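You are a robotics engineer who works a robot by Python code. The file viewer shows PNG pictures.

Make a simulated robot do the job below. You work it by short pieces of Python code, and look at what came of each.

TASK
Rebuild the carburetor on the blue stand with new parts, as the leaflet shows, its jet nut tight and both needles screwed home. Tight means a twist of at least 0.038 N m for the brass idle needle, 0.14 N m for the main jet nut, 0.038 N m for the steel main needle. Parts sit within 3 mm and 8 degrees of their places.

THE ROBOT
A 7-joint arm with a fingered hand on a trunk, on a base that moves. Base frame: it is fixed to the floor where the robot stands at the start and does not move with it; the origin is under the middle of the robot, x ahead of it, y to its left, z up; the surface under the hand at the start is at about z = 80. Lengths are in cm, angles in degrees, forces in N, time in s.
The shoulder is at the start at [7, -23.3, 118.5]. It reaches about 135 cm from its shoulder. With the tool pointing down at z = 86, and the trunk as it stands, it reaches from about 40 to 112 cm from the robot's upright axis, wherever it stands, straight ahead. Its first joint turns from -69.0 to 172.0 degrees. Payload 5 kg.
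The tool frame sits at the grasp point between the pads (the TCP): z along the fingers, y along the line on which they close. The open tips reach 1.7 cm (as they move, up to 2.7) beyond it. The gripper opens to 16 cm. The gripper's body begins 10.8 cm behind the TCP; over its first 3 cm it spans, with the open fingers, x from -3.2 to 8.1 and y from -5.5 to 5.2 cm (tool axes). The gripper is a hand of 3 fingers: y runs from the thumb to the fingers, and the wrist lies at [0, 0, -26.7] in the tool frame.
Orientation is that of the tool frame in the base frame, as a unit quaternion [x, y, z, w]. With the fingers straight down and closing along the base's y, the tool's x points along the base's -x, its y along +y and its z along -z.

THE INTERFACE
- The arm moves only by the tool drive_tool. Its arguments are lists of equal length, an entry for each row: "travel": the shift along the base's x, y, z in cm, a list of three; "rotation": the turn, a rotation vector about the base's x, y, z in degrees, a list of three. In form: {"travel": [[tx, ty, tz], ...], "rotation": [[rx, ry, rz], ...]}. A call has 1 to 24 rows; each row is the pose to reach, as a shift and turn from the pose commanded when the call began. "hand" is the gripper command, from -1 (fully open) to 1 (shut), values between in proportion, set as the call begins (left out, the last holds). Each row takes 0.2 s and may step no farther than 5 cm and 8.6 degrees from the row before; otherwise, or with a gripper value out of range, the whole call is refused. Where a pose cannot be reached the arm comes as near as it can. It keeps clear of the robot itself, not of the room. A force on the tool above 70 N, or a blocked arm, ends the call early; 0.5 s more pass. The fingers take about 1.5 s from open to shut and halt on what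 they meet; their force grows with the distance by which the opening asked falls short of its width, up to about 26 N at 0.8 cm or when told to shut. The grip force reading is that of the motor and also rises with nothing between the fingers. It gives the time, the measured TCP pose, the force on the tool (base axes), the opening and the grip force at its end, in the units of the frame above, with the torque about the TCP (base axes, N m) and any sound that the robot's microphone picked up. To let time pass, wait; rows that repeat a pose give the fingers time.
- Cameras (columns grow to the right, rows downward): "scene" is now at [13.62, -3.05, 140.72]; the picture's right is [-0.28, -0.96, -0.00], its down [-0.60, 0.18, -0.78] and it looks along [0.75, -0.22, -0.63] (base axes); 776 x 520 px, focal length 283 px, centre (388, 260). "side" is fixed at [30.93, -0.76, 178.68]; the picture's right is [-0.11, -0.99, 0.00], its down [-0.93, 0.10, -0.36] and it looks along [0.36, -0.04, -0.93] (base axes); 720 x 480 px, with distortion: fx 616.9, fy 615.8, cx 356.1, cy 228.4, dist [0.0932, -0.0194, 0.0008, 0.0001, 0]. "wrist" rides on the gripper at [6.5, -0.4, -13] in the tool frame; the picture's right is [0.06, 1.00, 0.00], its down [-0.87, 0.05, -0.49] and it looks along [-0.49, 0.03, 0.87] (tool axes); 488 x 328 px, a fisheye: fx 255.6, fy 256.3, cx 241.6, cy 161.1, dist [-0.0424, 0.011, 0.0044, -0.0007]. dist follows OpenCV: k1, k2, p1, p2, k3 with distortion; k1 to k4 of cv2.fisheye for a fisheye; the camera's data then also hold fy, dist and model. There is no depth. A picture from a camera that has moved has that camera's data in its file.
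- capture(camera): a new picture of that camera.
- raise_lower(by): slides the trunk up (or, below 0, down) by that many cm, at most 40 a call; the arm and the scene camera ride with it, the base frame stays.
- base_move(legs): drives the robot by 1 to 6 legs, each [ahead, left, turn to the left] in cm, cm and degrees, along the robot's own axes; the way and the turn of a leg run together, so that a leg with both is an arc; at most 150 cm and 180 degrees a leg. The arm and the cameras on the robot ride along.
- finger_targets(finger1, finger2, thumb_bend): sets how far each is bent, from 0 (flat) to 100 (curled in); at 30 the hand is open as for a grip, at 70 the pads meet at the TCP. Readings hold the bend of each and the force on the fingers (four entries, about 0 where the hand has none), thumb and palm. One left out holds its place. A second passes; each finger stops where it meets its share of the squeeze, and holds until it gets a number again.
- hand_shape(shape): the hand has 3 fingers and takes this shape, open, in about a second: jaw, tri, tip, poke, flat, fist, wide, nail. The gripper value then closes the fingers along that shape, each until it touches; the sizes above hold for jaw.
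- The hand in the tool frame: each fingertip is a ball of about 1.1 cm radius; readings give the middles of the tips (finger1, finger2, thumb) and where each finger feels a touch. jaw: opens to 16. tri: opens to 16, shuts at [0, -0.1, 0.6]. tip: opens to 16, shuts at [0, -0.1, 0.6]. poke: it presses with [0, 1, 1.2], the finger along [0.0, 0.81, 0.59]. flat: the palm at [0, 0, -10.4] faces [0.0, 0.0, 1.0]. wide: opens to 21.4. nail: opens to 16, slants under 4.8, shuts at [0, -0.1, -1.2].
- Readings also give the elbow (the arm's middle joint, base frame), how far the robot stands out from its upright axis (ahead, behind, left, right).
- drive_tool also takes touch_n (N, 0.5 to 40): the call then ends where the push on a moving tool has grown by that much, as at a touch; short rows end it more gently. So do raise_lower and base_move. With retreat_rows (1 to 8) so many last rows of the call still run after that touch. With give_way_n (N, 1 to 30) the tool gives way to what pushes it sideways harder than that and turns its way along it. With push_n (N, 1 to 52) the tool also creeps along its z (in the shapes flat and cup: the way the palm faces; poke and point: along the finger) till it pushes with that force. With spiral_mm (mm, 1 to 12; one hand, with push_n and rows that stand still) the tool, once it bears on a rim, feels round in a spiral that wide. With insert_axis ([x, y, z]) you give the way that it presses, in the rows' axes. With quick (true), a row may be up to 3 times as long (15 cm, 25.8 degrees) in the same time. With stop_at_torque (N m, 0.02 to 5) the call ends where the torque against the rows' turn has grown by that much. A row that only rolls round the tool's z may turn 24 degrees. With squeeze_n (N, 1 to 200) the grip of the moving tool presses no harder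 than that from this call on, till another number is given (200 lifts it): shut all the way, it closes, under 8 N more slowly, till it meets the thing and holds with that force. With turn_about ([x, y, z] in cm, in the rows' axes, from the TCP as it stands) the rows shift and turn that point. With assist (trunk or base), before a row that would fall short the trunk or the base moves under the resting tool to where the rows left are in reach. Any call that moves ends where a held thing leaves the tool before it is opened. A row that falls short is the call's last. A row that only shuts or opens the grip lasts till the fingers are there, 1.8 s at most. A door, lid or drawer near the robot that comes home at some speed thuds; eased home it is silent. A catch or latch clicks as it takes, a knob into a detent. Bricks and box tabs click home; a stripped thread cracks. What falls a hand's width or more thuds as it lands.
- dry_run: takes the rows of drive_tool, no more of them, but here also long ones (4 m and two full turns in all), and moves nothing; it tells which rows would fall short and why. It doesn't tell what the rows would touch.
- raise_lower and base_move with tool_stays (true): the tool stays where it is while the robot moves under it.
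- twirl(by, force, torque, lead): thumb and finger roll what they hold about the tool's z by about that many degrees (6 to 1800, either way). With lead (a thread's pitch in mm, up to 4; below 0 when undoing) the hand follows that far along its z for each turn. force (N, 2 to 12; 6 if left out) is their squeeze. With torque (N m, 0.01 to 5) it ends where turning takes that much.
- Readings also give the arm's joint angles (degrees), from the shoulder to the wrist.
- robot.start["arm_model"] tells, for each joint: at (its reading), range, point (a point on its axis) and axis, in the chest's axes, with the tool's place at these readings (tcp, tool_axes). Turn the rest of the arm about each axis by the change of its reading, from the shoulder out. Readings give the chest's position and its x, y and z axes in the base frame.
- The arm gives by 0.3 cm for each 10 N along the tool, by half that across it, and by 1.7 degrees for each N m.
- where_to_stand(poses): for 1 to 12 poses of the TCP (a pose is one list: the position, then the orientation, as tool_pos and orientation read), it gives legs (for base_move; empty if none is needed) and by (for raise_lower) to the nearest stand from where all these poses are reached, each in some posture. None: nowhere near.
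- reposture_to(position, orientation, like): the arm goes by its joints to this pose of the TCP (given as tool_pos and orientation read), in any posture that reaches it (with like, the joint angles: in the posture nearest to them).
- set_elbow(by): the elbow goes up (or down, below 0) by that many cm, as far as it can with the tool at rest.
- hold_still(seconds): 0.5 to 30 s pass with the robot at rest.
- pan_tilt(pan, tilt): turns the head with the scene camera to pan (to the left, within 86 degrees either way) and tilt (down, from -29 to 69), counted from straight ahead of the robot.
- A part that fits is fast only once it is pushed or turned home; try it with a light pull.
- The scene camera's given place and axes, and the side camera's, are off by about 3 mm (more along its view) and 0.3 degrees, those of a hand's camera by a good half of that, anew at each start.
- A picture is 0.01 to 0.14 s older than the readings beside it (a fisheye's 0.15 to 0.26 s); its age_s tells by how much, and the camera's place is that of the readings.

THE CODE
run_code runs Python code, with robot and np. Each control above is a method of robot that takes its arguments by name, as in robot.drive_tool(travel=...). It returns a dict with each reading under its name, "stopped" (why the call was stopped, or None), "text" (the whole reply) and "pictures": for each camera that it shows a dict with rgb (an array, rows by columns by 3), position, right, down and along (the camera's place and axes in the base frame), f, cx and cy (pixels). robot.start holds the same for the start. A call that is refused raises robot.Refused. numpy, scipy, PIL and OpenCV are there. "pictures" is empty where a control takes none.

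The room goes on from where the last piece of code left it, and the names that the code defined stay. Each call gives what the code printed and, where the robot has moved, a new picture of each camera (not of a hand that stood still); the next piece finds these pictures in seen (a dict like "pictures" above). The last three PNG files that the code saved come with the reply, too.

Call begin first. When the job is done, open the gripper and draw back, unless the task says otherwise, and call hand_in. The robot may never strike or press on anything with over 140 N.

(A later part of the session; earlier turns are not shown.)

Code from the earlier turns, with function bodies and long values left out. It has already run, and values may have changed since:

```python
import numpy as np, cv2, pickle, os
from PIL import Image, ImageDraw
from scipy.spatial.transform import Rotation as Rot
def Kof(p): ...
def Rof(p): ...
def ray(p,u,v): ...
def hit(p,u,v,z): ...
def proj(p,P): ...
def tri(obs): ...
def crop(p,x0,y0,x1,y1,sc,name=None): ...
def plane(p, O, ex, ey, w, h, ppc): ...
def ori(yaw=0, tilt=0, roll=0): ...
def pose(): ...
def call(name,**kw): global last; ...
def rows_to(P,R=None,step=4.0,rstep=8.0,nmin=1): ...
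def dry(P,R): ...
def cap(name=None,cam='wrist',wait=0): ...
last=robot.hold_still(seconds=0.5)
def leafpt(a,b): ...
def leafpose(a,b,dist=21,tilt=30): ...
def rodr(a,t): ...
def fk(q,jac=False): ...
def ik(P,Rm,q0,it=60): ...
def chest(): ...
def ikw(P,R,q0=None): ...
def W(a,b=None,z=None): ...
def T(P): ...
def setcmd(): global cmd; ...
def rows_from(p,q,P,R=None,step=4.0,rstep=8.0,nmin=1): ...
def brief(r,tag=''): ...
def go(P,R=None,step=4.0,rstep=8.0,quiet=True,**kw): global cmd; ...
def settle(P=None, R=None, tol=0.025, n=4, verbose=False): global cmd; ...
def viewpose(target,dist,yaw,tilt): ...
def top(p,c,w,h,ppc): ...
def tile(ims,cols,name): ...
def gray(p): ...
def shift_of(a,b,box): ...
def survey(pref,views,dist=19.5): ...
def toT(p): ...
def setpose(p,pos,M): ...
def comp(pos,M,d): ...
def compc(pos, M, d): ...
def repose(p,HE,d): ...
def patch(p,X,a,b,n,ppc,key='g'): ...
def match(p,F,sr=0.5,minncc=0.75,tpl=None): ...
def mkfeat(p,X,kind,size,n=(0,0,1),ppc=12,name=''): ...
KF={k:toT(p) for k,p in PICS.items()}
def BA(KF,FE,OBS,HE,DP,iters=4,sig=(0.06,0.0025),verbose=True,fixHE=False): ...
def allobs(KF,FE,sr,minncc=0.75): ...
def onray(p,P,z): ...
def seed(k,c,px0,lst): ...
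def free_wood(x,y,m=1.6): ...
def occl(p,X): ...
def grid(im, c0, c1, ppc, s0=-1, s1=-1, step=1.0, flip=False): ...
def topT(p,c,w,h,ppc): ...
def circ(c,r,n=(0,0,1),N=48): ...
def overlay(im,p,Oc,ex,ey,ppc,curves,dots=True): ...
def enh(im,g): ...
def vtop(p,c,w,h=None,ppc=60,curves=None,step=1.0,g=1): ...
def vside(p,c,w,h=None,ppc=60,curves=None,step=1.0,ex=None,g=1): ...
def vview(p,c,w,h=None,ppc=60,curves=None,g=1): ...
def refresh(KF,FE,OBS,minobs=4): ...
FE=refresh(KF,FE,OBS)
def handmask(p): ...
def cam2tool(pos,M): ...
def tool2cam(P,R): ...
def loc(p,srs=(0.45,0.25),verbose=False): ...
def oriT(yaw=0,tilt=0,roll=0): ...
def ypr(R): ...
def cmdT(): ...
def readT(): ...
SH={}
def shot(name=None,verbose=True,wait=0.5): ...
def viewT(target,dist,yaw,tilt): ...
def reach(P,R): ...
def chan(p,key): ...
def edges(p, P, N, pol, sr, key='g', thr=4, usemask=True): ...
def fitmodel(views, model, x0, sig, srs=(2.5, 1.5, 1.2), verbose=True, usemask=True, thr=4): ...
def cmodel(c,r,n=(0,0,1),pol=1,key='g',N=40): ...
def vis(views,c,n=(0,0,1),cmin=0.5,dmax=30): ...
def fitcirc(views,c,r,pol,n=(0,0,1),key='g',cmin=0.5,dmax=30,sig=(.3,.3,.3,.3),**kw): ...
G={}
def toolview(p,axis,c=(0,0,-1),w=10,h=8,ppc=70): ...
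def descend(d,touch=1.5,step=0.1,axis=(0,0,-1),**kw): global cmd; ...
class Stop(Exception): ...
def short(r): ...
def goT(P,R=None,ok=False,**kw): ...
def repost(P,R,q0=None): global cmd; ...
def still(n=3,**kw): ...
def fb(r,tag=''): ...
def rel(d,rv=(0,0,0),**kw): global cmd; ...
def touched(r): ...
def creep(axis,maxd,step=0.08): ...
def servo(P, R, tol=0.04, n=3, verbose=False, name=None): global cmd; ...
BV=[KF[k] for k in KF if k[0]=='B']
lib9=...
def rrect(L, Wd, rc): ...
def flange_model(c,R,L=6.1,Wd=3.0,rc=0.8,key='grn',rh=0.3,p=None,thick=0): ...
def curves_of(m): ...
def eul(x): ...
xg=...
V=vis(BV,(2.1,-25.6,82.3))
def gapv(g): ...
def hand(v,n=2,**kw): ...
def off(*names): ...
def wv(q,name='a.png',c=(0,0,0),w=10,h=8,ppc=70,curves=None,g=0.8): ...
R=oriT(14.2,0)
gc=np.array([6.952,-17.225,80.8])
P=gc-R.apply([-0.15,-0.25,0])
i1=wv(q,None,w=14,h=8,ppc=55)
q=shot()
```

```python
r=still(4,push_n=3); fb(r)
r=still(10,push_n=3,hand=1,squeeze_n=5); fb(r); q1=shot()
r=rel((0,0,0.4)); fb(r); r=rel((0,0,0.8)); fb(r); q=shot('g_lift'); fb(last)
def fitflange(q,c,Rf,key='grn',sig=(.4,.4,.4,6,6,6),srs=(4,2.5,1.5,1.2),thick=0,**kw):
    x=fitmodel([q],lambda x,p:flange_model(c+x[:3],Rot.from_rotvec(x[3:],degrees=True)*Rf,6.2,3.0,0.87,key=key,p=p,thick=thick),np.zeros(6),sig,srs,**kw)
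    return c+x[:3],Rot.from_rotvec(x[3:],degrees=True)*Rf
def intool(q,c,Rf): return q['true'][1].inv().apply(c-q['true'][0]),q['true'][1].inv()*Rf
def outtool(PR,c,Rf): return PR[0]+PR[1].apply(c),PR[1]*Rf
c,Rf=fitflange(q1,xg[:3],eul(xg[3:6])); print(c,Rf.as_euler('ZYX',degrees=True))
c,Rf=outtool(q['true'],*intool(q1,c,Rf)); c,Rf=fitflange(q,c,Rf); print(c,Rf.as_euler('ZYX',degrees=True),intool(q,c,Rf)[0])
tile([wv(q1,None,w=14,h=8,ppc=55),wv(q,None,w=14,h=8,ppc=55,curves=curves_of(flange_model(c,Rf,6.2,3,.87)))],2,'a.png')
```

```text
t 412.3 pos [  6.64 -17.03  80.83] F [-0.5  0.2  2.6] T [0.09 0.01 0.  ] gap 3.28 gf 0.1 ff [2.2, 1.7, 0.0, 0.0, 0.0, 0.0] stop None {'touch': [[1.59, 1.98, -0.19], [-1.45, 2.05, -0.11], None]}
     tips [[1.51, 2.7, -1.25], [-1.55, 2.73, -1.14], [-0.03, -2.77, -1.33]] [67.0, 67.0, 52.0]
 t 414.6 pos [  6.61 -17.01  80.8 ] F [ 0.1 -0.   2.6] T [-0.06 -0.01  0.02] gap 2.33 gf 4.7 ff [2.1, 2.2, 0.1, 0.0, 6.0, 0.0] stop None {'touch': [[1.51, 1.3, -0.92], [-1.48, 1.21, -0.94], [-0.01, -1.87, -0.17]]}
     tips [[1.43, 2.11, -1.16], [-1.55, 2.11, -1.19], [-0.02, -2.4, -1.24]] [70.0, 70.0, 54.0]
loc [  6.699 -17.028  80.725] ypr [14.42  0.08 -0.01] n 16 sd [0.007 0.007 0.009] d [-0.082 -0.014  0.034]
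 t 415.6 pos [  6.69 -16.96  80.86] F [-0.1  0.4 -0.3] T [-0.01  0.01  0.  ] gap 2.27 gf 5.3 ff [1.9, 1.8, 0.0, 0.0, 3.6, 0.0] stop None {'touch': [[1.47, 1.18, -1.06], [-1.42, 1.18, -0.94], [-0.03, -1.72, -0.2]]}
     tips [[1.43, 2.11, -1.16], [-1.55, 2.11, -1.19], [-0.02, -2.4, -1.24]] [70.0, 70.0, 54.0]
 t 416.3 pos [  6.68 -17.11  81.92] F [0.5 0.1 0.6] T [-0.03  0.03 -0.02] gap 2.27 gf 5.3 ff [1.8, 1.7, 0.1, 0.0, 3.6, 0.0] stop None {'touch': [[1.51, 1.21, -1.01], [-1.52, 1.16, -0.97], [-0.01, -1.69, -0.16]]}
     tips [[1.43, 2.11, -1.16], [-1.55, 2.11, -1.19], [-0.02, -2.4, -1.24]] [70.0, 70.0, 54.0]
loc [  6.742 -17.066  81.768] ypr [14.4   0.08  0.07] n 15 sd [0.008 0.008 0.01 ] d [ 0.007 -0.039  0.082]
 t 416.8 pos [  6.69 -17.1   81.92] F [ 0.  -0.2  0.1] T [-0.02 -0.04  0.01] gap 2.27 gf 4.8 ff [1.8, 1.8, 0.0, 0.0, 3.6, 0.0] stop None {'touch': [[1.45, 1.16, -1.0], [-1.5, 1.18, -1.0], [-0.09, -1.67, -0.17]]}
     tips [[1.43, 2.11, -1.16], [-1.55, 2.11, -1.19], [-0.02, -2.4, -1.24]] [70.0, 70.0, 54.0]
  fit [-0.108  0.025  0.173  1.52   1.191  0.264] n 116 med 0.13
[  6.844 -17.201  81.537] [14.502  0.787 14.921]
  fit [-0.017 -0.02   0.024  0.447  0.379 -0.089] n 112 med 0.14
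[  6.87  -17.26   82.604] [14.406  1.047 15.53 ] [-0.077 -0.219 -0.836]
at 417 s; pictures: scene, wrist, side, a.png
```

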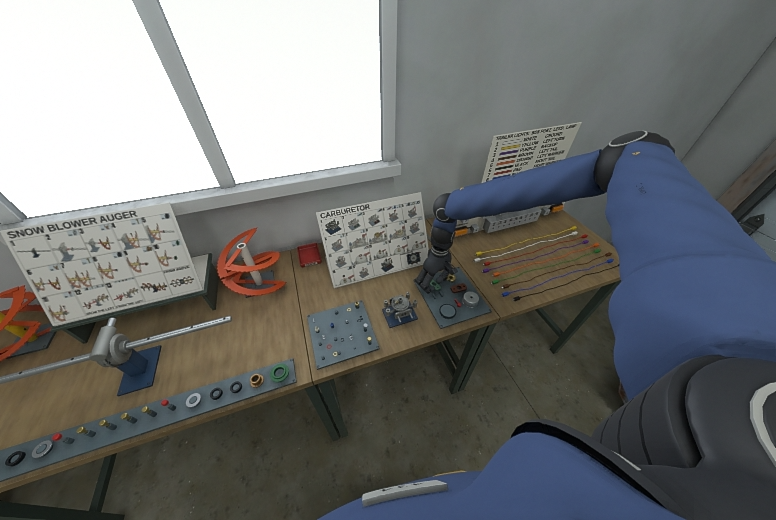

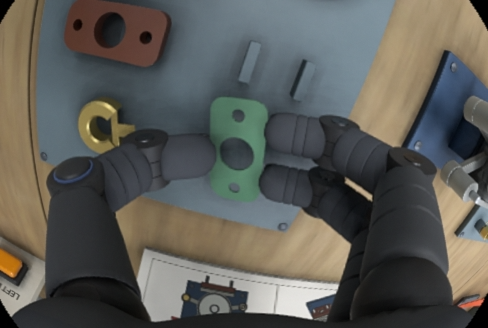

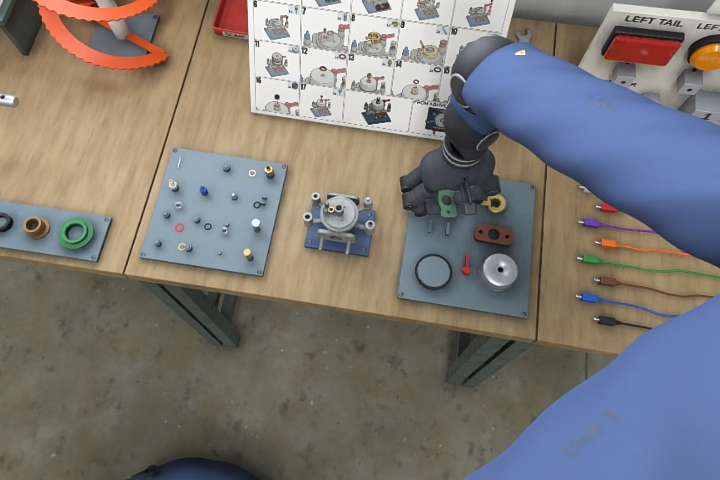

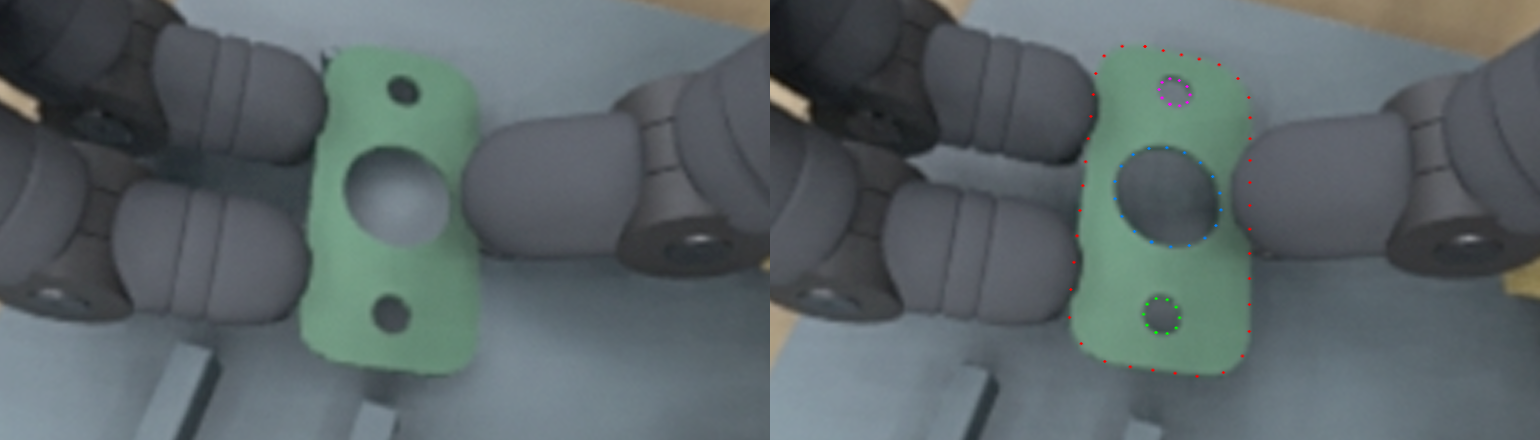

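```python
off('g0','g1','gc')
GT=intool(q,c,Rf); GT=(np.array([-0.1,-0.22,-0.67]),GT[1])
goT(cmdT()[0]+[0,0,3.5],oriT(14.2,0),step=1.5)
R=oriT(-90,0,-8); tgt=np.array([2.12,-15.75,81.88+0.15+0.15])
P=tgt-R.apply(GT[0]); print(P,reach(P,R))
goT(P+[0,0,4],R,rstep=6); q=servo(P+[0,0,1.0],R,verbose=True,name='g2'); fb(last)
c,Rf=outtool(q['true'],*GT); c,Rf=fitflange(q,c,Rf,sig=(.3,.3,.02,4,4,4)); print(c,Rf.as_euler('ZYX',degrees=True))
wv(q,w=18,h=12,ppc=50,curves=curves_of(flange_model(c,Rf,6.2,3,.87)));
```

```text
[  2.245 -15.65   81.486] (array([  75.,   52., -103.,   88.,  -71.,   -3.,  126.]), np.True_, np.float64(12.8))
  servo [-0.071  0.04   0.262] [-0.07 -0.17  0.01] 9
  servo [-0.002  0.039  0.033] [-0.05 -0.16 -0.  ] 11
 t 424.2 pos [  2.13 -15.78  82.46] F [ 0.1  0.  -0.2] T [ 0.03  0.01 -0.01] gap 2.15 gf 4.9 ff [2.3, 2.3, 0.0, 0.1, 4.5, 0.0] stop None {'touch': [[1.47, 1.27, -0.88], [-1.54, 1.32, -0.95], [0.0, -1.57, -0.2]]}
     tips [[1.47, 2.21, -1.12], [-1.52, 2.21, -1.05], [-0.02, -2.4, -1.24]] [70.0, 70.0, 55.0]
  fit [ 0.071 -0.019  0.005 -0.932  3.304  0.242] n 116 med 0.11
[  2.195 -15.808  83.153] [-89.952   0.228   4.001]
at 424 s; pictures: scene, wrist, side, a.png
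```

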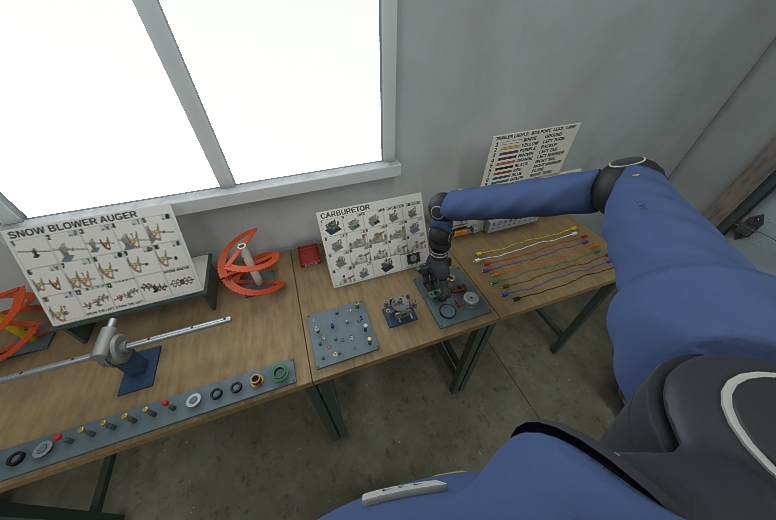

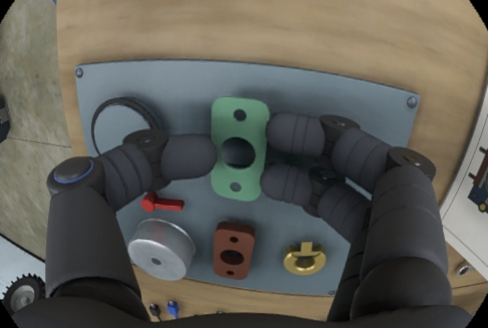

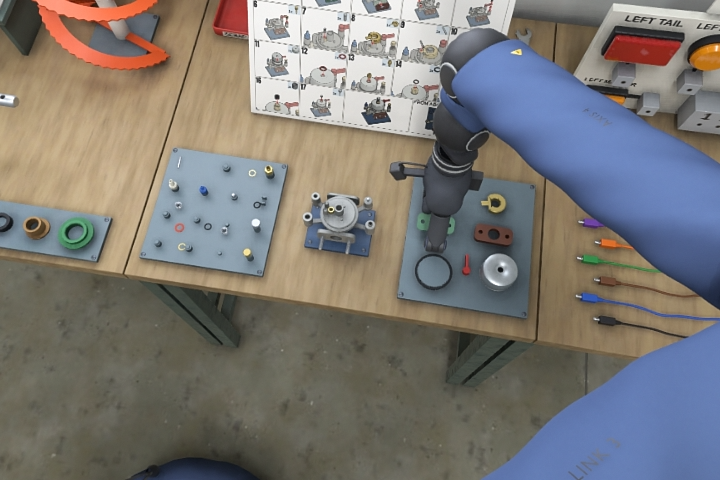

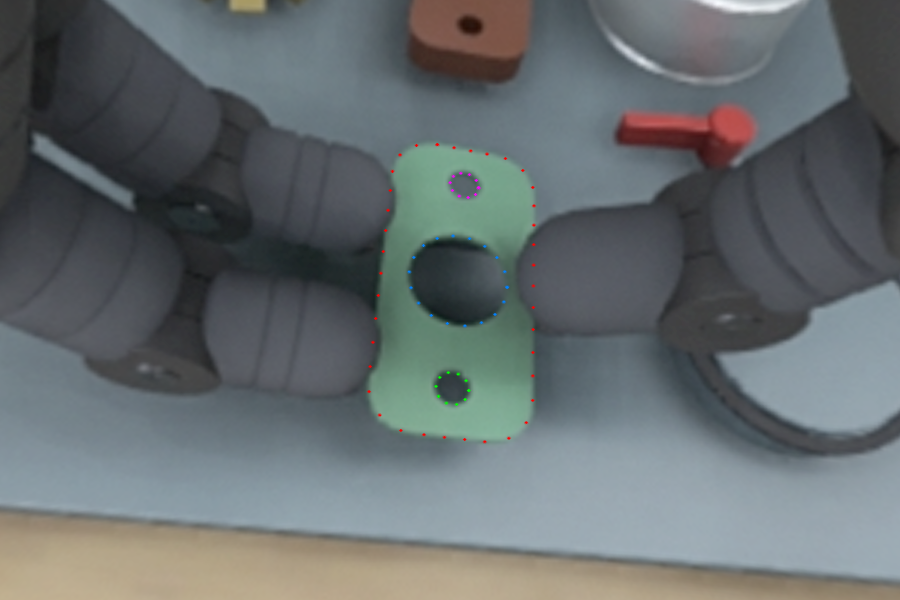

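```python
r=descend(1.15,1.2,0.1); fb(r)
r=hand(gapv(3.5),3); fb(r); q=shot()
goT(cmdT()[0]+[0,0,4],step=1.0)
goT((2.1,-15.8,87),oriT(0,0)); call('hand_shape',shape='tip'); q1=shot('g3')
c,Rf=fitflange(q1,np.array([2.15,-15.8,82.03]),eul([90,0,0]),sig=(.4,.4,.03,2,2,6)); print(c,Rf.as_euler('ZYX',degrees=True))
tile([wv(q,None,w=14,h=8,ppc=55),vview(q1,c,14,8,55,curves=curves_of(flange_model(c,Rf,6.2,3,.87)))],2,'a.png')
```

```text
t 427.1 pos [  2.24 -15.63  81.43] F [-0.   0.1  1.1] T [-0.01 -0.    0.02] gap 1.91 gf 5.2 ff [1.3, 1.2, 0.0, 0.0, 2.8, 0.0] stop stopped in row 12: the force on the tool changed by as much as was asked; the commanded pose now lies on the row's line, as far along as the tool got {'touch': [[1.49, 1.05, -0.98], [-1.48, 0.99, -0.89], [0.02, -1.44, -0.28]], 'stopped in row 12': "the force on the tool changed by as much as was asked; the commanded pose now lies on the row's line, as far along as the tool got"}
     tips [[1.54, 1.96, -1.17], [-1.54, 1.91, -1.26], [0.0, -2.12, -1.39]] [71.0, 71.0, 55.0]
 t 428.9 pos [  2.24 -15.63  81.4 ] F [ 0.1 -0.2  0.6] T [-0.    0.01  0.01] gap 3.34 gf 0.1 ff [0.0, 0.1, 0.0, 0.1, 0.0, 0.1] stop None 
     tips [[1.47, 2.74, -1.19], [-1.48, 2.75, -1.24], [-0.02, -2.99, -1.33]] [66.0, 66.0, 51.0]
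loc [  2.321 -15.573  81.48 ] ypr [-90.    -0.08  -8.14] n 10 sd [0.011 0.011 0.017] d [-0.005  0.011 -0.082]
loc [  2.126 -15.805  87.02 ] ypr [-0.27  0.15  0.13] n 30 sd [0.01  0.008 0.01 ] d [-0.006  0.059 -0.049]
  fit [-0.317  0.07   0.027  0.217 -1.631 -0.604] n 152 med 0.13
[  1.833 -15.73   82.057] [89.399 -0.226 -1.63 ]
at 435 s; pictures: scene, wrist, side, a.png
```

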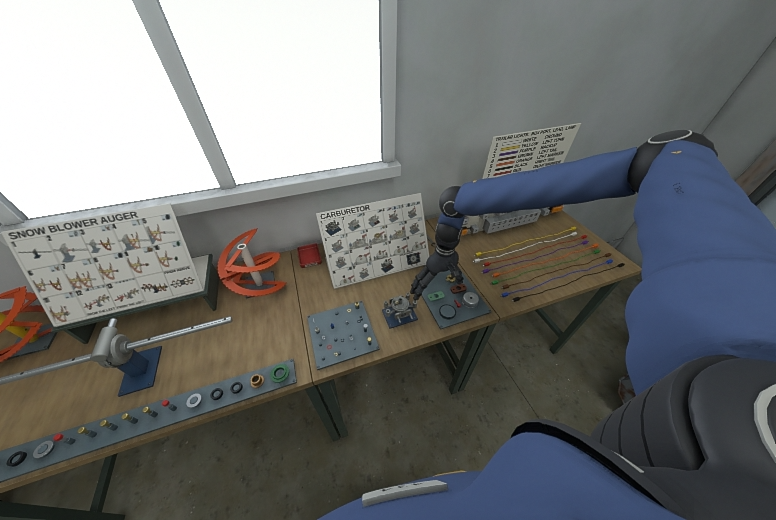

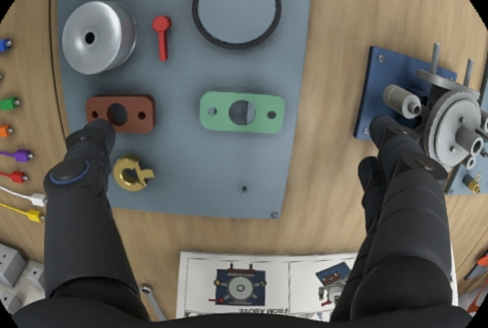

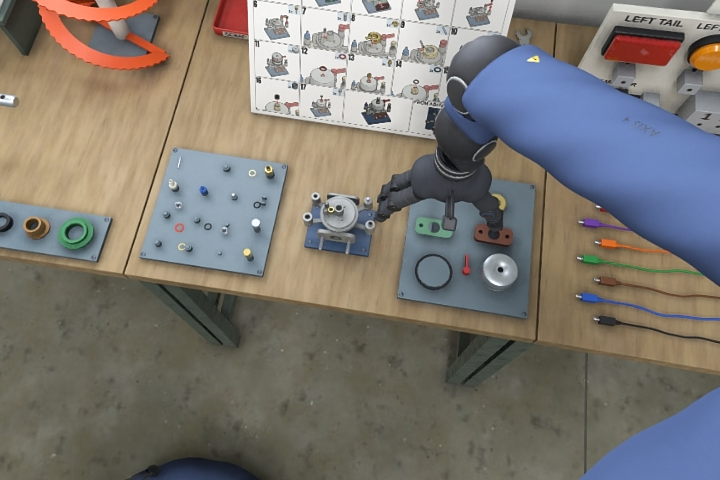

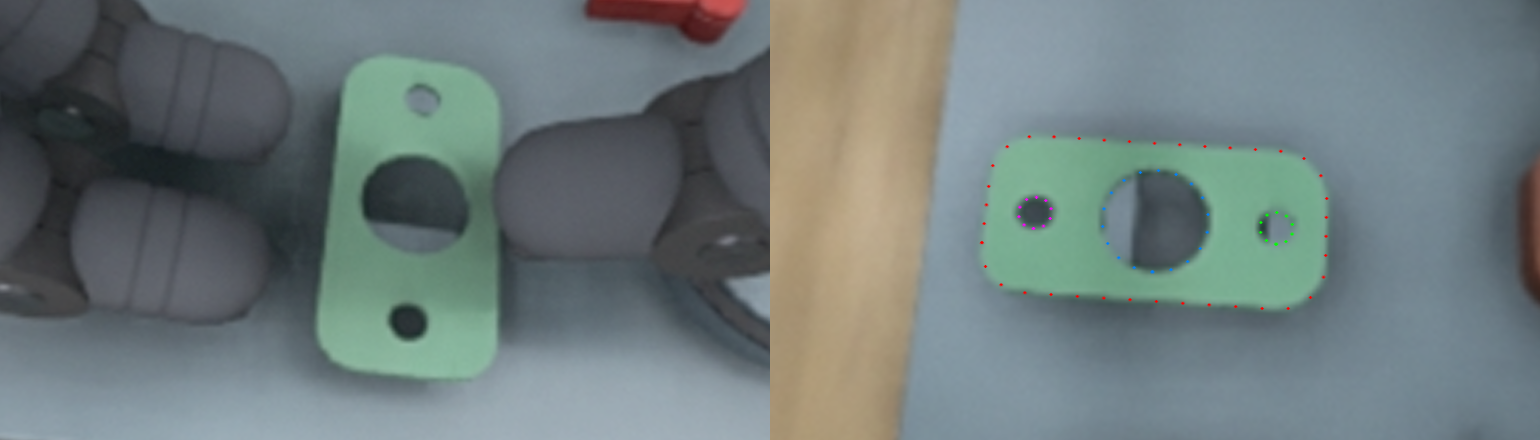

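```python
GS=(c.copy(),Rf)
hand(gapv(7.0)); R=oriT(-0.6,0)
P=np.array([1.83,-15.73,82.6])-R.apply([0,-0.02,0])
q=servo(P+[0,0,1.0],R,verbose=True); t=creep((0,0,-1),1.3,0.1); q=shot(); fb(last)
rel((0,0,0.1)); fb(last)
r=still(12,hand=1,squeeze_n=6); fb(r)
rel((0,0,0.4)); fb(last); q=shot('g4')
for i in range(3): r=call('hold_still',seconds=5); print(r.get('touch'),r['finger_gap'],r['finger forces'])
q2=shot('g5'); print(shift_of(q,q2,(210,135,280,180)))
c,Rf=fitflange(q2,GS[0]+[0,0,0.3],GS[1],sig=(.3,.3,.1,4,4,4)); GT=intool(q2,c,Rf); print(GT[0],GT[1].as_euler('ZYX',degrees=True))
wv(q2,w=14,h=8,ppc=55,curves=curves_of(flange_model(c,Rf,6.2,3,.87)));
```

```text
servo [ 0.187  0.048 -0.109] [-0.17  0.04  0.12] 20
  servo [-0.022 -0.074 -0.007] [-0.18 -0.    0.18] 17
  servo [-0.034 -0.013 -0.031] [-0.17  0.02  0.16] 16
loc [  2.005 -15.735  82.691] ypr [-0.91 -0.   -0.12] n 14 sd [0.011 0.008 0.01 ] d [0.016 0.047 0.025]
 t 445.5 pos [  1.92 -15.68  82.73] F [-0.9 -0.1  3.4] T [-0.17  0.01 -0.05] gap 7.01 gf 0.1 ff [0.1, 0.0, 0.0, 0.0, 3.4, 0.1] stop None {'touch': [None, None, [0.12, -5.3, 1.79]]}
     tips [[1.45, 4.5, 0.62], [-1.57, 4.48, 0.64], [0.01, -4.71, 0.52]] [53.0, 53.0, 52.0]
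 t 446.0 pos [  2.08 -15.78  82.77] F [-0.2  0.9  2. ] T [-0.09 -0.01 -0.03] gap 6.94 gf 0.2 ff [0.0, 0.0, 0.0, 0.1, 2.1, 0.0] stop None {'touch': [None, None, [0.05, -5.22, 1.8]]}
     tips [[1.45, 4.5, 0.62], [-1.57, 4.48, 0.64], [0.01, -4.71, 0.52]] [53.0, 53.0, 53.0]
 t 448.8 pos [  1.85 -15.68  82.85] F [0.2 0.6 1.8] T [ 0.01 -0.04 -0.02] gap 5.81 gf 5.6 ff [2.9, 2.8, 0.0, 0.1, 5.7, 0.0] stop None {'touch': [[1.55, 3.41, 0.81], [-1.24, 3.69, 1.05], [-0.02, -2.92, 0.77]]}
     tips [[1.51, 4.27, 0.63], [-1.56, 4.3, 0.56], [0.02, -3.69, 0.5]] [54.0, 54.0, 57.0]
 t 449.3 pos [  2.02 -15.82  83.09] F [-0.3 -0.9 -0.1] T [ 0.03 -0.02  0.  ] gap 5.77 gf 5.8 ff [2.6, 2.1, 0.1, 0.0, 4.8, 0.0] stop None {'touch': [[1.54, 3.37, 0.8], [-1.17, 3.56, 0.75], [-0.04, -2.77, 0.72]]}
     tips [[1.51, 4.27, 0.63], [-1.56, 4.3, 0.56], [0.02, -3.69, 0.5]] [54.0, 54.0, 57.0]
loc [  1.963 -15.755  83.065] ypr [-0.81  0.01  0.14] n 17 sd [0.01  0.008 0.009] d [ 0.115 -0.013 -0.037]
[[1.76, 3.65, 1.77], None, [-0.01, -2.41, 1.11]] 4.52 [2.4, 0.1, 0.1, 0.1, 4.6, 0.0]
[[1.68, 3.59, 1.82], None, [-0.01, -2.38, 1.13]] 4.52 [2.5, 0.1, 0.0, 0.0, 4.6, 0.1]
[[1.73, 3.61, 1.84], None, [0.0, -2.41, 1.06]] 4.52 [2.4, 0.0, 0.0, 0.0, 4.6, 0.0]
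loc [  1.947 -15.835  83.133] ypr [-0.82  0.    0.01] n 14 sd [0.01  0.008 0.01 ] d [ 0.006  0.002 -0.052]
[-0.981 -0.074]
  fit [-0.545  0.095  0.066 -6.063 -2.433  9.965] n 43 med 0.16
[0.662 0.19  0.71 ] [ 79.9    -6.007 176.408]
at 465 s; pictures: scene, wrist, side, a.png
```

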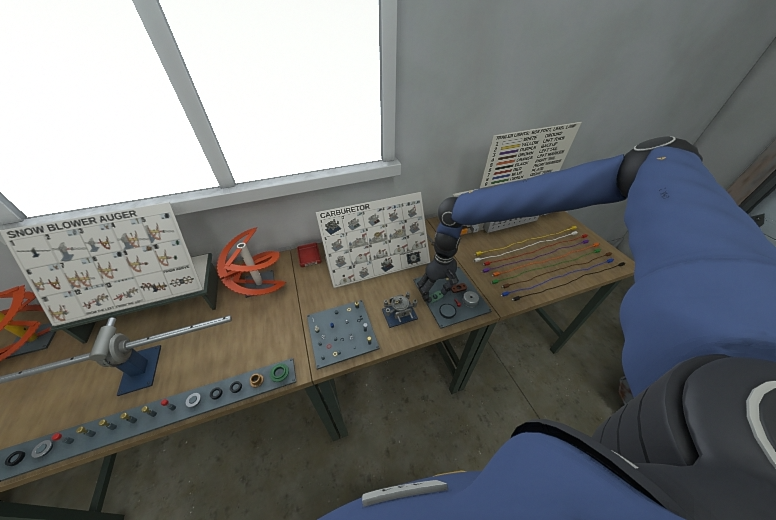

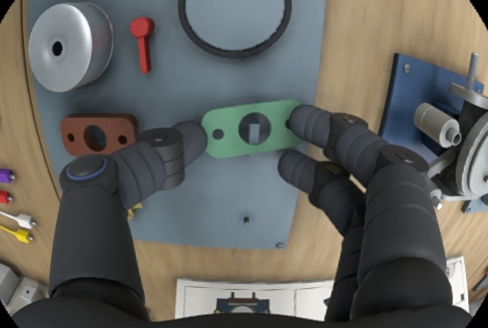

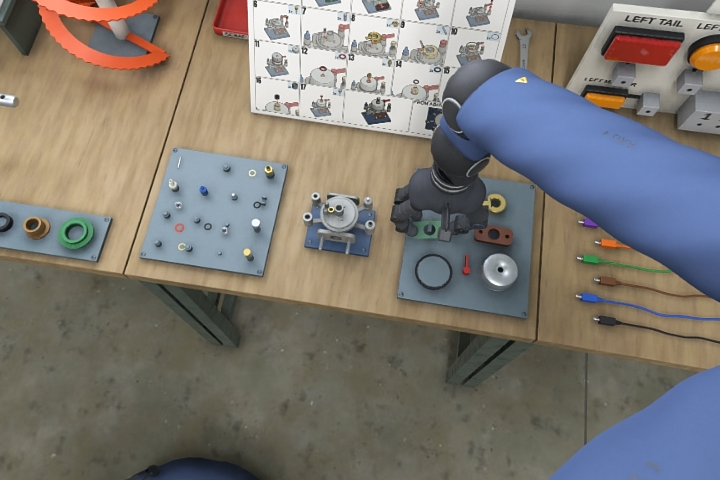

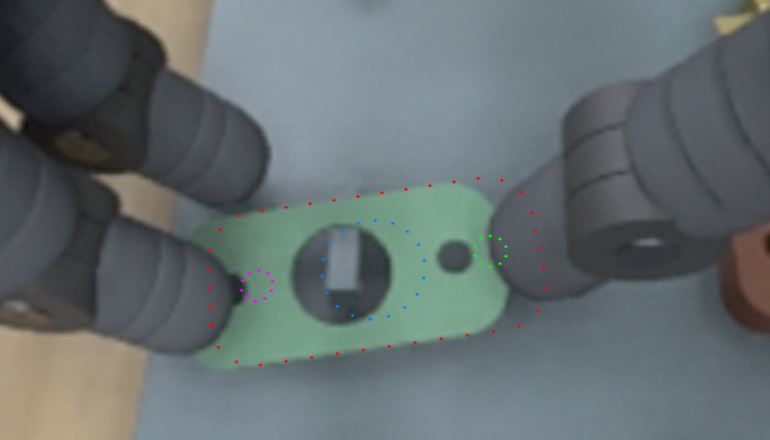

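```python
r=hand(gapv(7.2),3); fb(r)
goT(cmdT()[0]+[0,0,3],step=0.8); goT((2,-16,97),oriT(0,0))
ims=[]
for sh in('jaw','tri','tip','nail'):
    call('hand_shape',shape=sh); hand(gapv(6.0 if sh!='nail' else 5.3)); p=cap(wait=0.5); print(sh,last['fingertips'],last['bend'],last['finger_gap'])
    ims.append(enh(np.array(crop(p,40,80,460,328,1.8)),0.6))
tile(ims,2,'a.png')
```

```text
t 466.9 pos [  2.01 -15.78  82.98] F [ 0.  -1.   0.8] T [-0.02  0.    0.  ] gap 7.26 gf 0.1 ff [0.1, 0.1, 0.1, 0.0, 0.0, 0.0] stop None 
     tips [[1.53, 4.65, 0.53], [-1.53, 4.66, 0.65], [0.0, -4.76, 0.56]] [52.0, 52.0, 52.0]
jaw [[1.47, 4.04, 0.58], [-1.45, 4.01, 0.55], [-0.07, -4.16, 0.48]] [55.0, 55.0, 55.0] 5.92
tri [[1.51, 3.97, 0.62], [-1.52, 3.96, 0.59], [0.01, -4.21, 0.47]] [55.0, 55.0, 55.0] 5.96
tip [[1.49, 4.01, 0.56], [-1.52, 4.04, 0.6], [0.02, -4.29, 0.44]] [55.0, 55.0, 55.0] 5.98
nail [[1.5, 3.72, -0.79], [-1.5, 3.72, -0.85], [0.01, -3.85, -0.88]] [60.0, 60.0, 43.0] 5.29
at 485 s; pictures: scene, wrist, side, a.png
```

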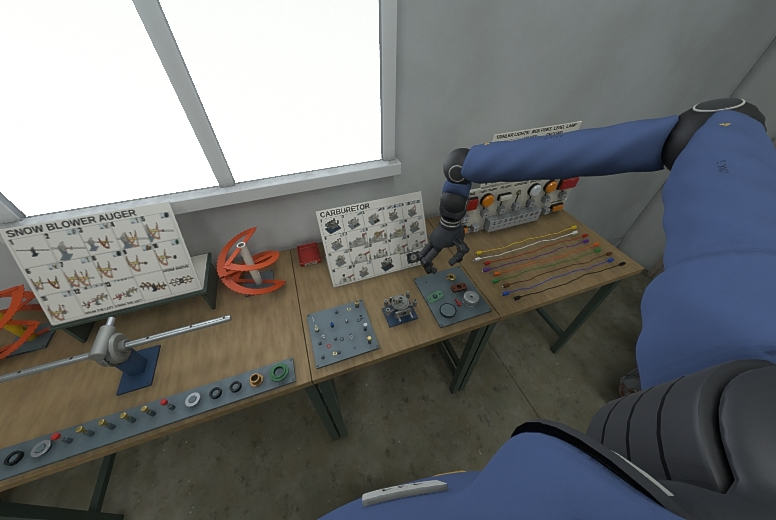

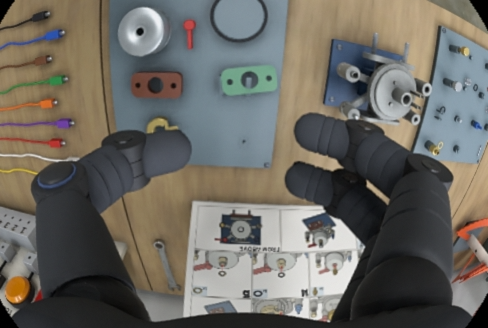

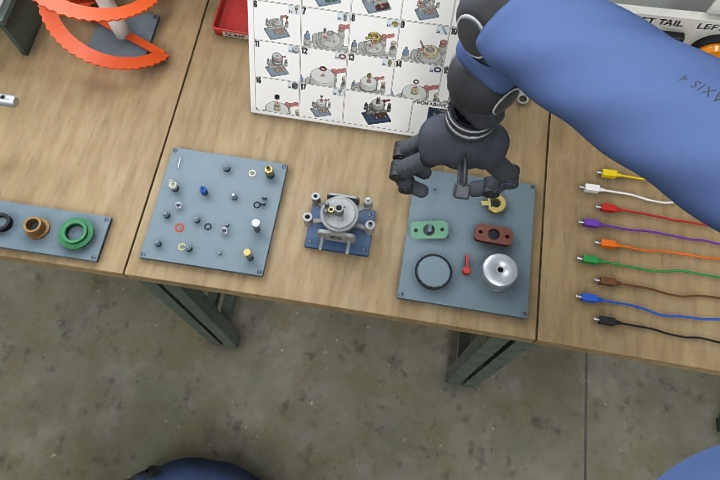

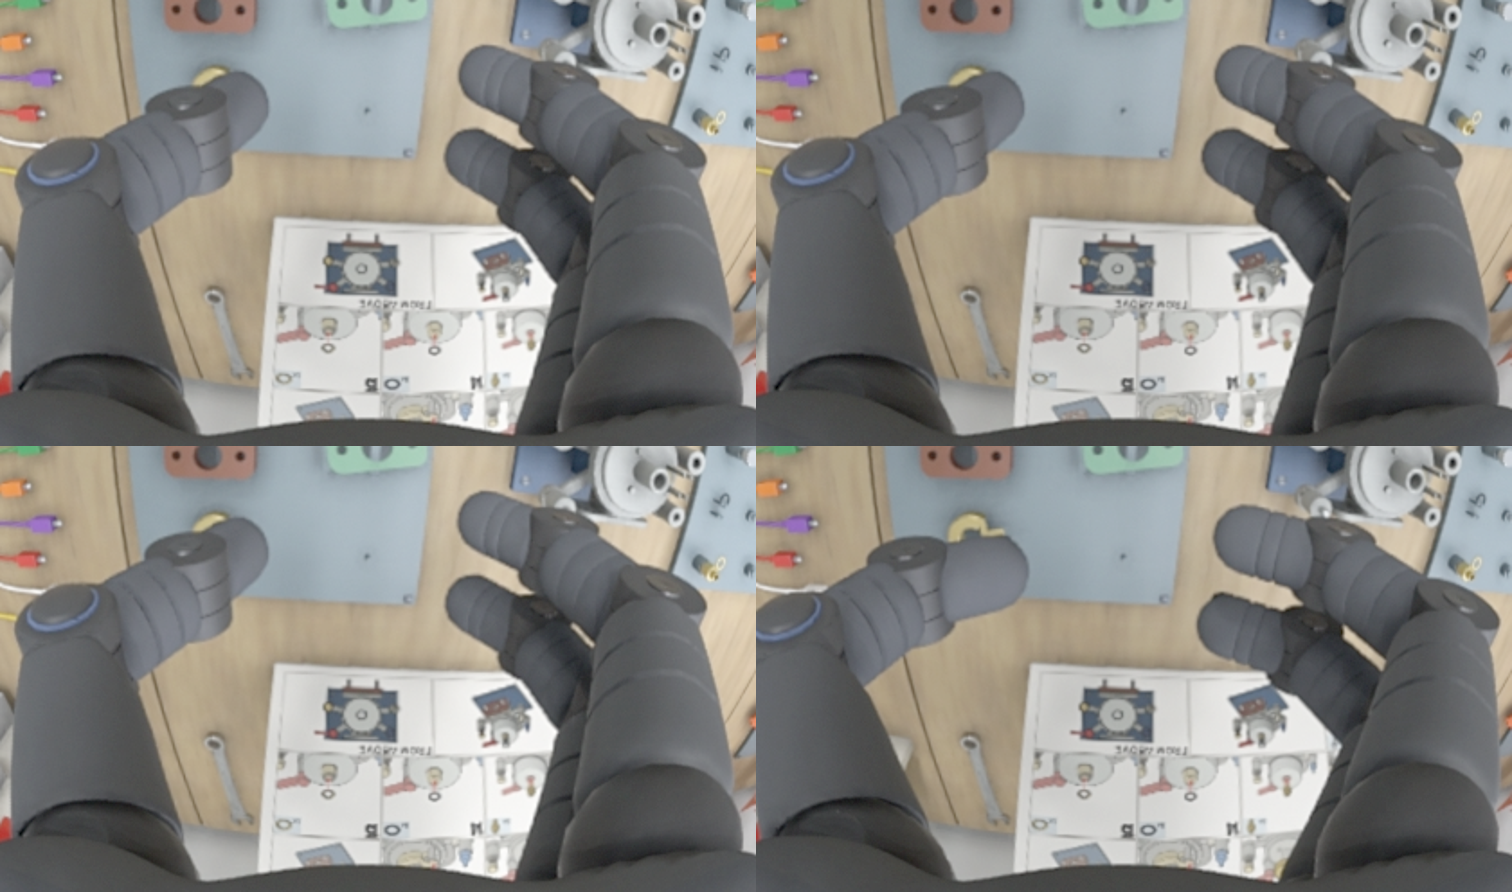

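```python
goT((1.8,-15,87),oriT(0,0)); q1=shot('g6')
c,Rf=fitflange(q1,np.array([1.5,-14.9,82.03]),eul([83,0,0]),sig=(.6,.6,.02,2,2,10),srs=(8,5,2.5,1.5,1.2)); print(c,Rf.as_euler('ZYX',degrees=True))
i0=vview(q1,c,14,8,55,curves=curves_of(flange_model(c,Rf,6.2,3,.87)))
Image.fromarray(i0).save('a.png')
```

```text
loc [  2.005 -15.023  86.925] ypr [-0.21 -0.15  0.15] n 28 sd [0.011 0.007 0.009] d [ 0.024 -0.034 -0.128]
  fit [ -0.147  -0.052  -0.203  -7.596 -14.314  15.822] n 152 med 0.12
[  1.353 -14.952  81.827] [ 97.962   7.731 -14.226]
at 487 s; pictures: scene, wrist, side, a.png
```

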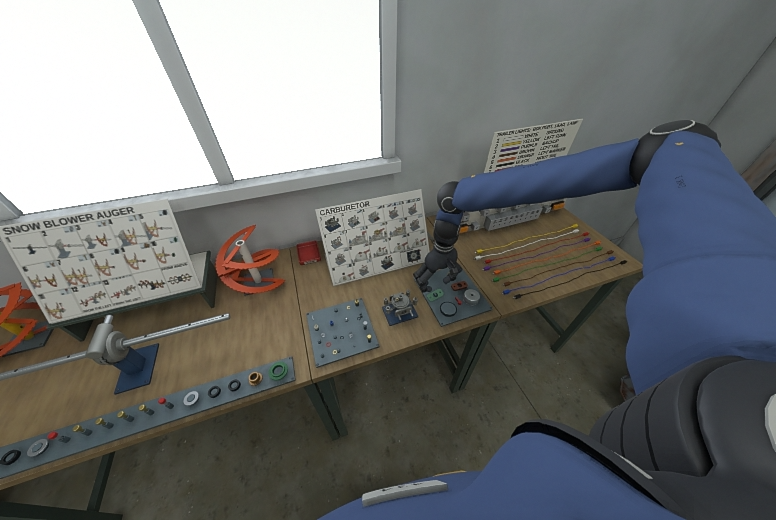

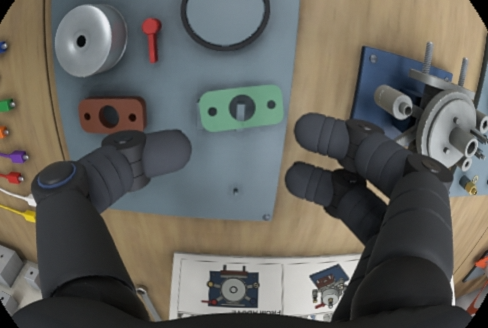

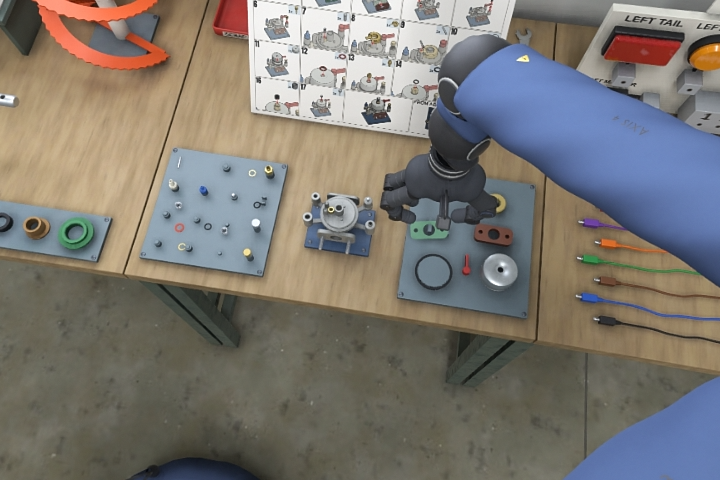

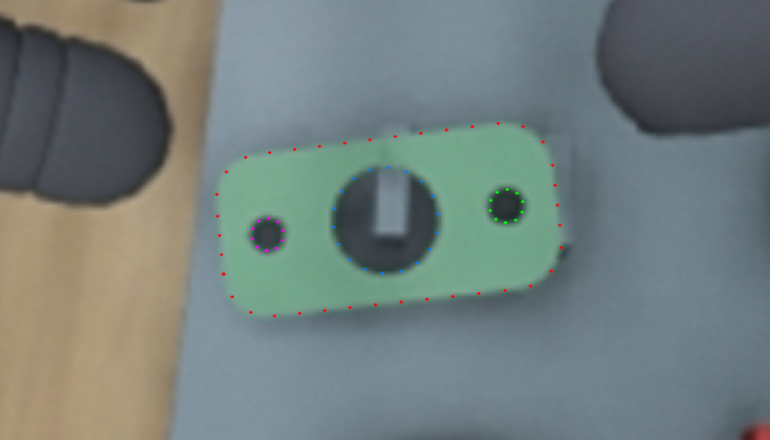

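```python
GS=(c.copy(),Rf)
goT((2,-17,96),oriT(0,0)); r=call('hand_shape',shape='poke'); fb(r)
goT((2.4,-18,88),oriT(0,0)); q=shot(); fb(last)
```

```text
t 489.5 pos [  2.23 -17.11  95.99] F [-1.1  0.6 -0.1] T [-0.01 -0.01 -0.02] gap 0.02 gf 0.0 ff [0.0, 0.0, 0.1, 0.1, 0.0, 0.0] stop None 
     tips [[1.5, 2.31, -2.04], [-1.49, 2.28, -1.93], [0.01, 3.04, -1.66]] [71.0, 71.0, 100.0]
loc [  2.503 -18.186  87.928] ypr [-0.22 -0.16  0.15] n 23 sd [0.009 0.008 0.01 ] d [-0.02  -0.027  0.   ]
 t 491.2 pos [  2.51 -18.16  87.9 ] F [0.  0.4 0. ] T [0.   0.02 0.02] gap 0.02 gf 0.1 ff [0.0, 0.1, 0.0, 0.0, 0.0, 0.0] stop None 
     tips [[1.52, 2.4, -2.29], [-1.46, 2.44, -2.26], [0.04, 3.12, -2.04]] [71.0, 71.0, 100.0]
at 491 s; pictures: scene, wrist, side
```

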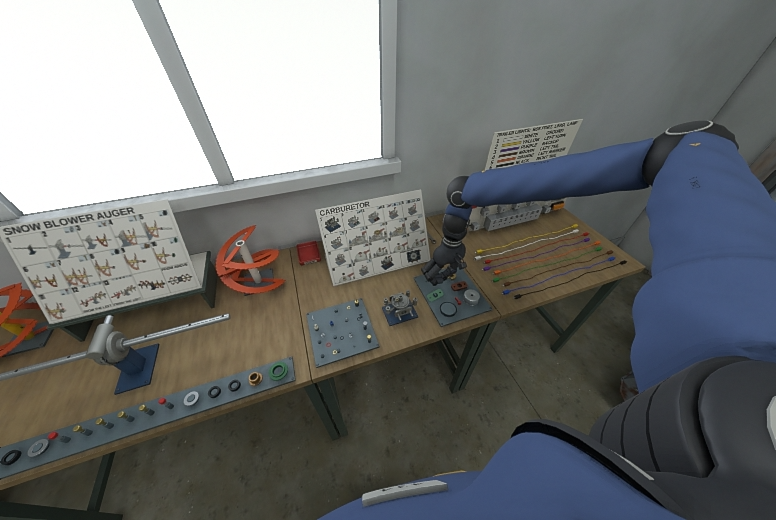

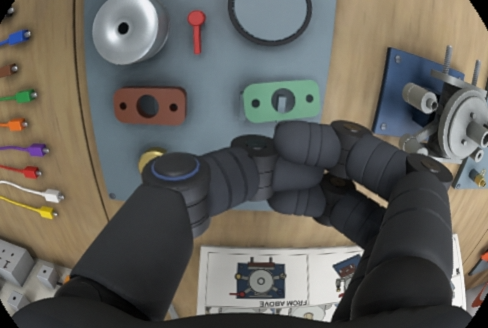

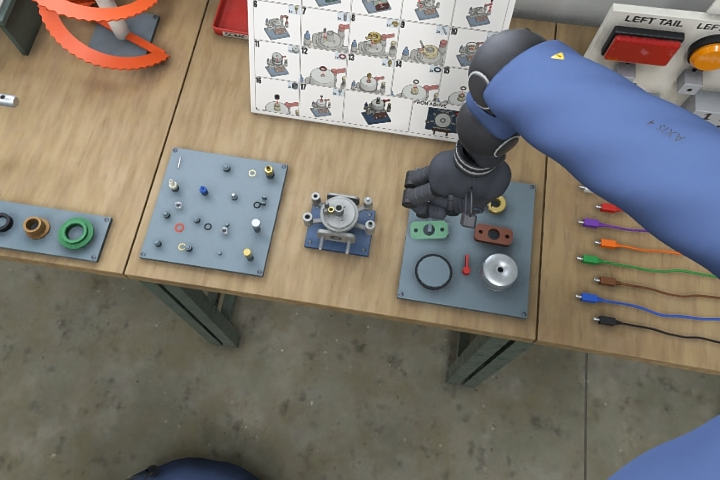

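```python
goT((2,-18,97),oriT(0,0)); r=call('hand_shape',shape='tip'); hand(gapv(1.25),3); fb(last)
R=oriT(-82,0); gc=np.array([1.38,-14.95,83.57]); P=gc-R.apply([0,-0.26,0])
goT(P+[0,0,5],R); q=servo(P+[0,0,0.8],R,verbose=True); i0=wv(q,None,c=(0,0,1.5),w=12,h=8,ppc=60)
for i in range(12):
    r=rel((0,0,-0.1)); 
    if touched(r): fb(r,i)
    if sum(r['finger forces'])>1.2: break
q=shot('g7'); fb(last)
tile([i0,wv(q,None,c=(0,0,1.5),w=12,h=8,ppc=60)],2,'a.png')
```

```text
t 496.8 pos [  1.97 -18.14  96.83] F [-0.  -0.  -0.1] T [-0.01 -0.03  0.03] gap 1.29 gf 0.1 ff [0.1, 0.1, 0.0, 0.1, 0.0, 0.0] stop None 
     tips [[1.53, 1.64, 0.58], [-1.54, 1.71, 0.61], [0.0, -1.91, 0.52]] [67.0, 67.0, 67.0]
  servo [-0.258 -0.041  0.035] [0.   0.01 0.09] 19
  servo [-0.039  0.034  0.016] [0.02 0.01 0.07] 19
8 t 506.4 pos [  1.61 -14.87  83.53] F [-0.4 -0.1  1.2] T [-0.01  0.03  0.02] gap 1.28 gf 0.1 ff [0.4, 0.6, 0.0, 0.0, 0.2, 0.0] stop None {'touch': [[1.49, 1.23, 1.61], [-1.5, 1.06, 1.4], None]}
     tips [[1.53, 1.64, 0.58], [-1.54, 1.71, 0.61], [0.05, -1.91, 0.48]] [67.0, 67.0, 67.0]
9 t 506.8 pos [  1.72 -14.97  83.43] F [0.2 0.5 3.4] T [ 0.02 -0.04  0.03] gap 1.25 gf 0.1 ff [1.6, 1.3, 0.1, 0.0, 0.6, 0.0] stop None {'touch': [[1.47, 1.22, 1.55], [-1.53, 1.05, 1.3], [-0.06, -1.67, 1.68]]}
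     tips [[1.5, 1.7, 0.6], [-1.54, 1.71, 0.61], [0.05, -1.91, 0.48]] [67.0, 67.0, 67.0]
loc [  1.654 -14.994  83.465] ypr [-82.01   0.04   0.11] n 17 sd [0.013 0.012 0.016] d [-0.003  0.009 -0.006]
 t 507.3 pos [  1.74 -14.96  83.43] F [0.5 0.5 3.2] T [-0.   -0.02 -0.01] gap 1.14 gf 0.0 ff [1.4, 1.2, 0.1, 0.0, 0.5, 0.1] stop None {'touch': [[1.48, 1.22, 1.55], [-1.49, 0.98, 1.3], [-0.03, -1.79, 1.68]]}
     tips [[1.49, 1.7, 0.79], [-1.5, 1.68, 0.63], [0.05, -1.91, 0.48]] [67.0, 66.0, 67.0]
at 507 s; pictures: scene, wrist, side, a.png
```

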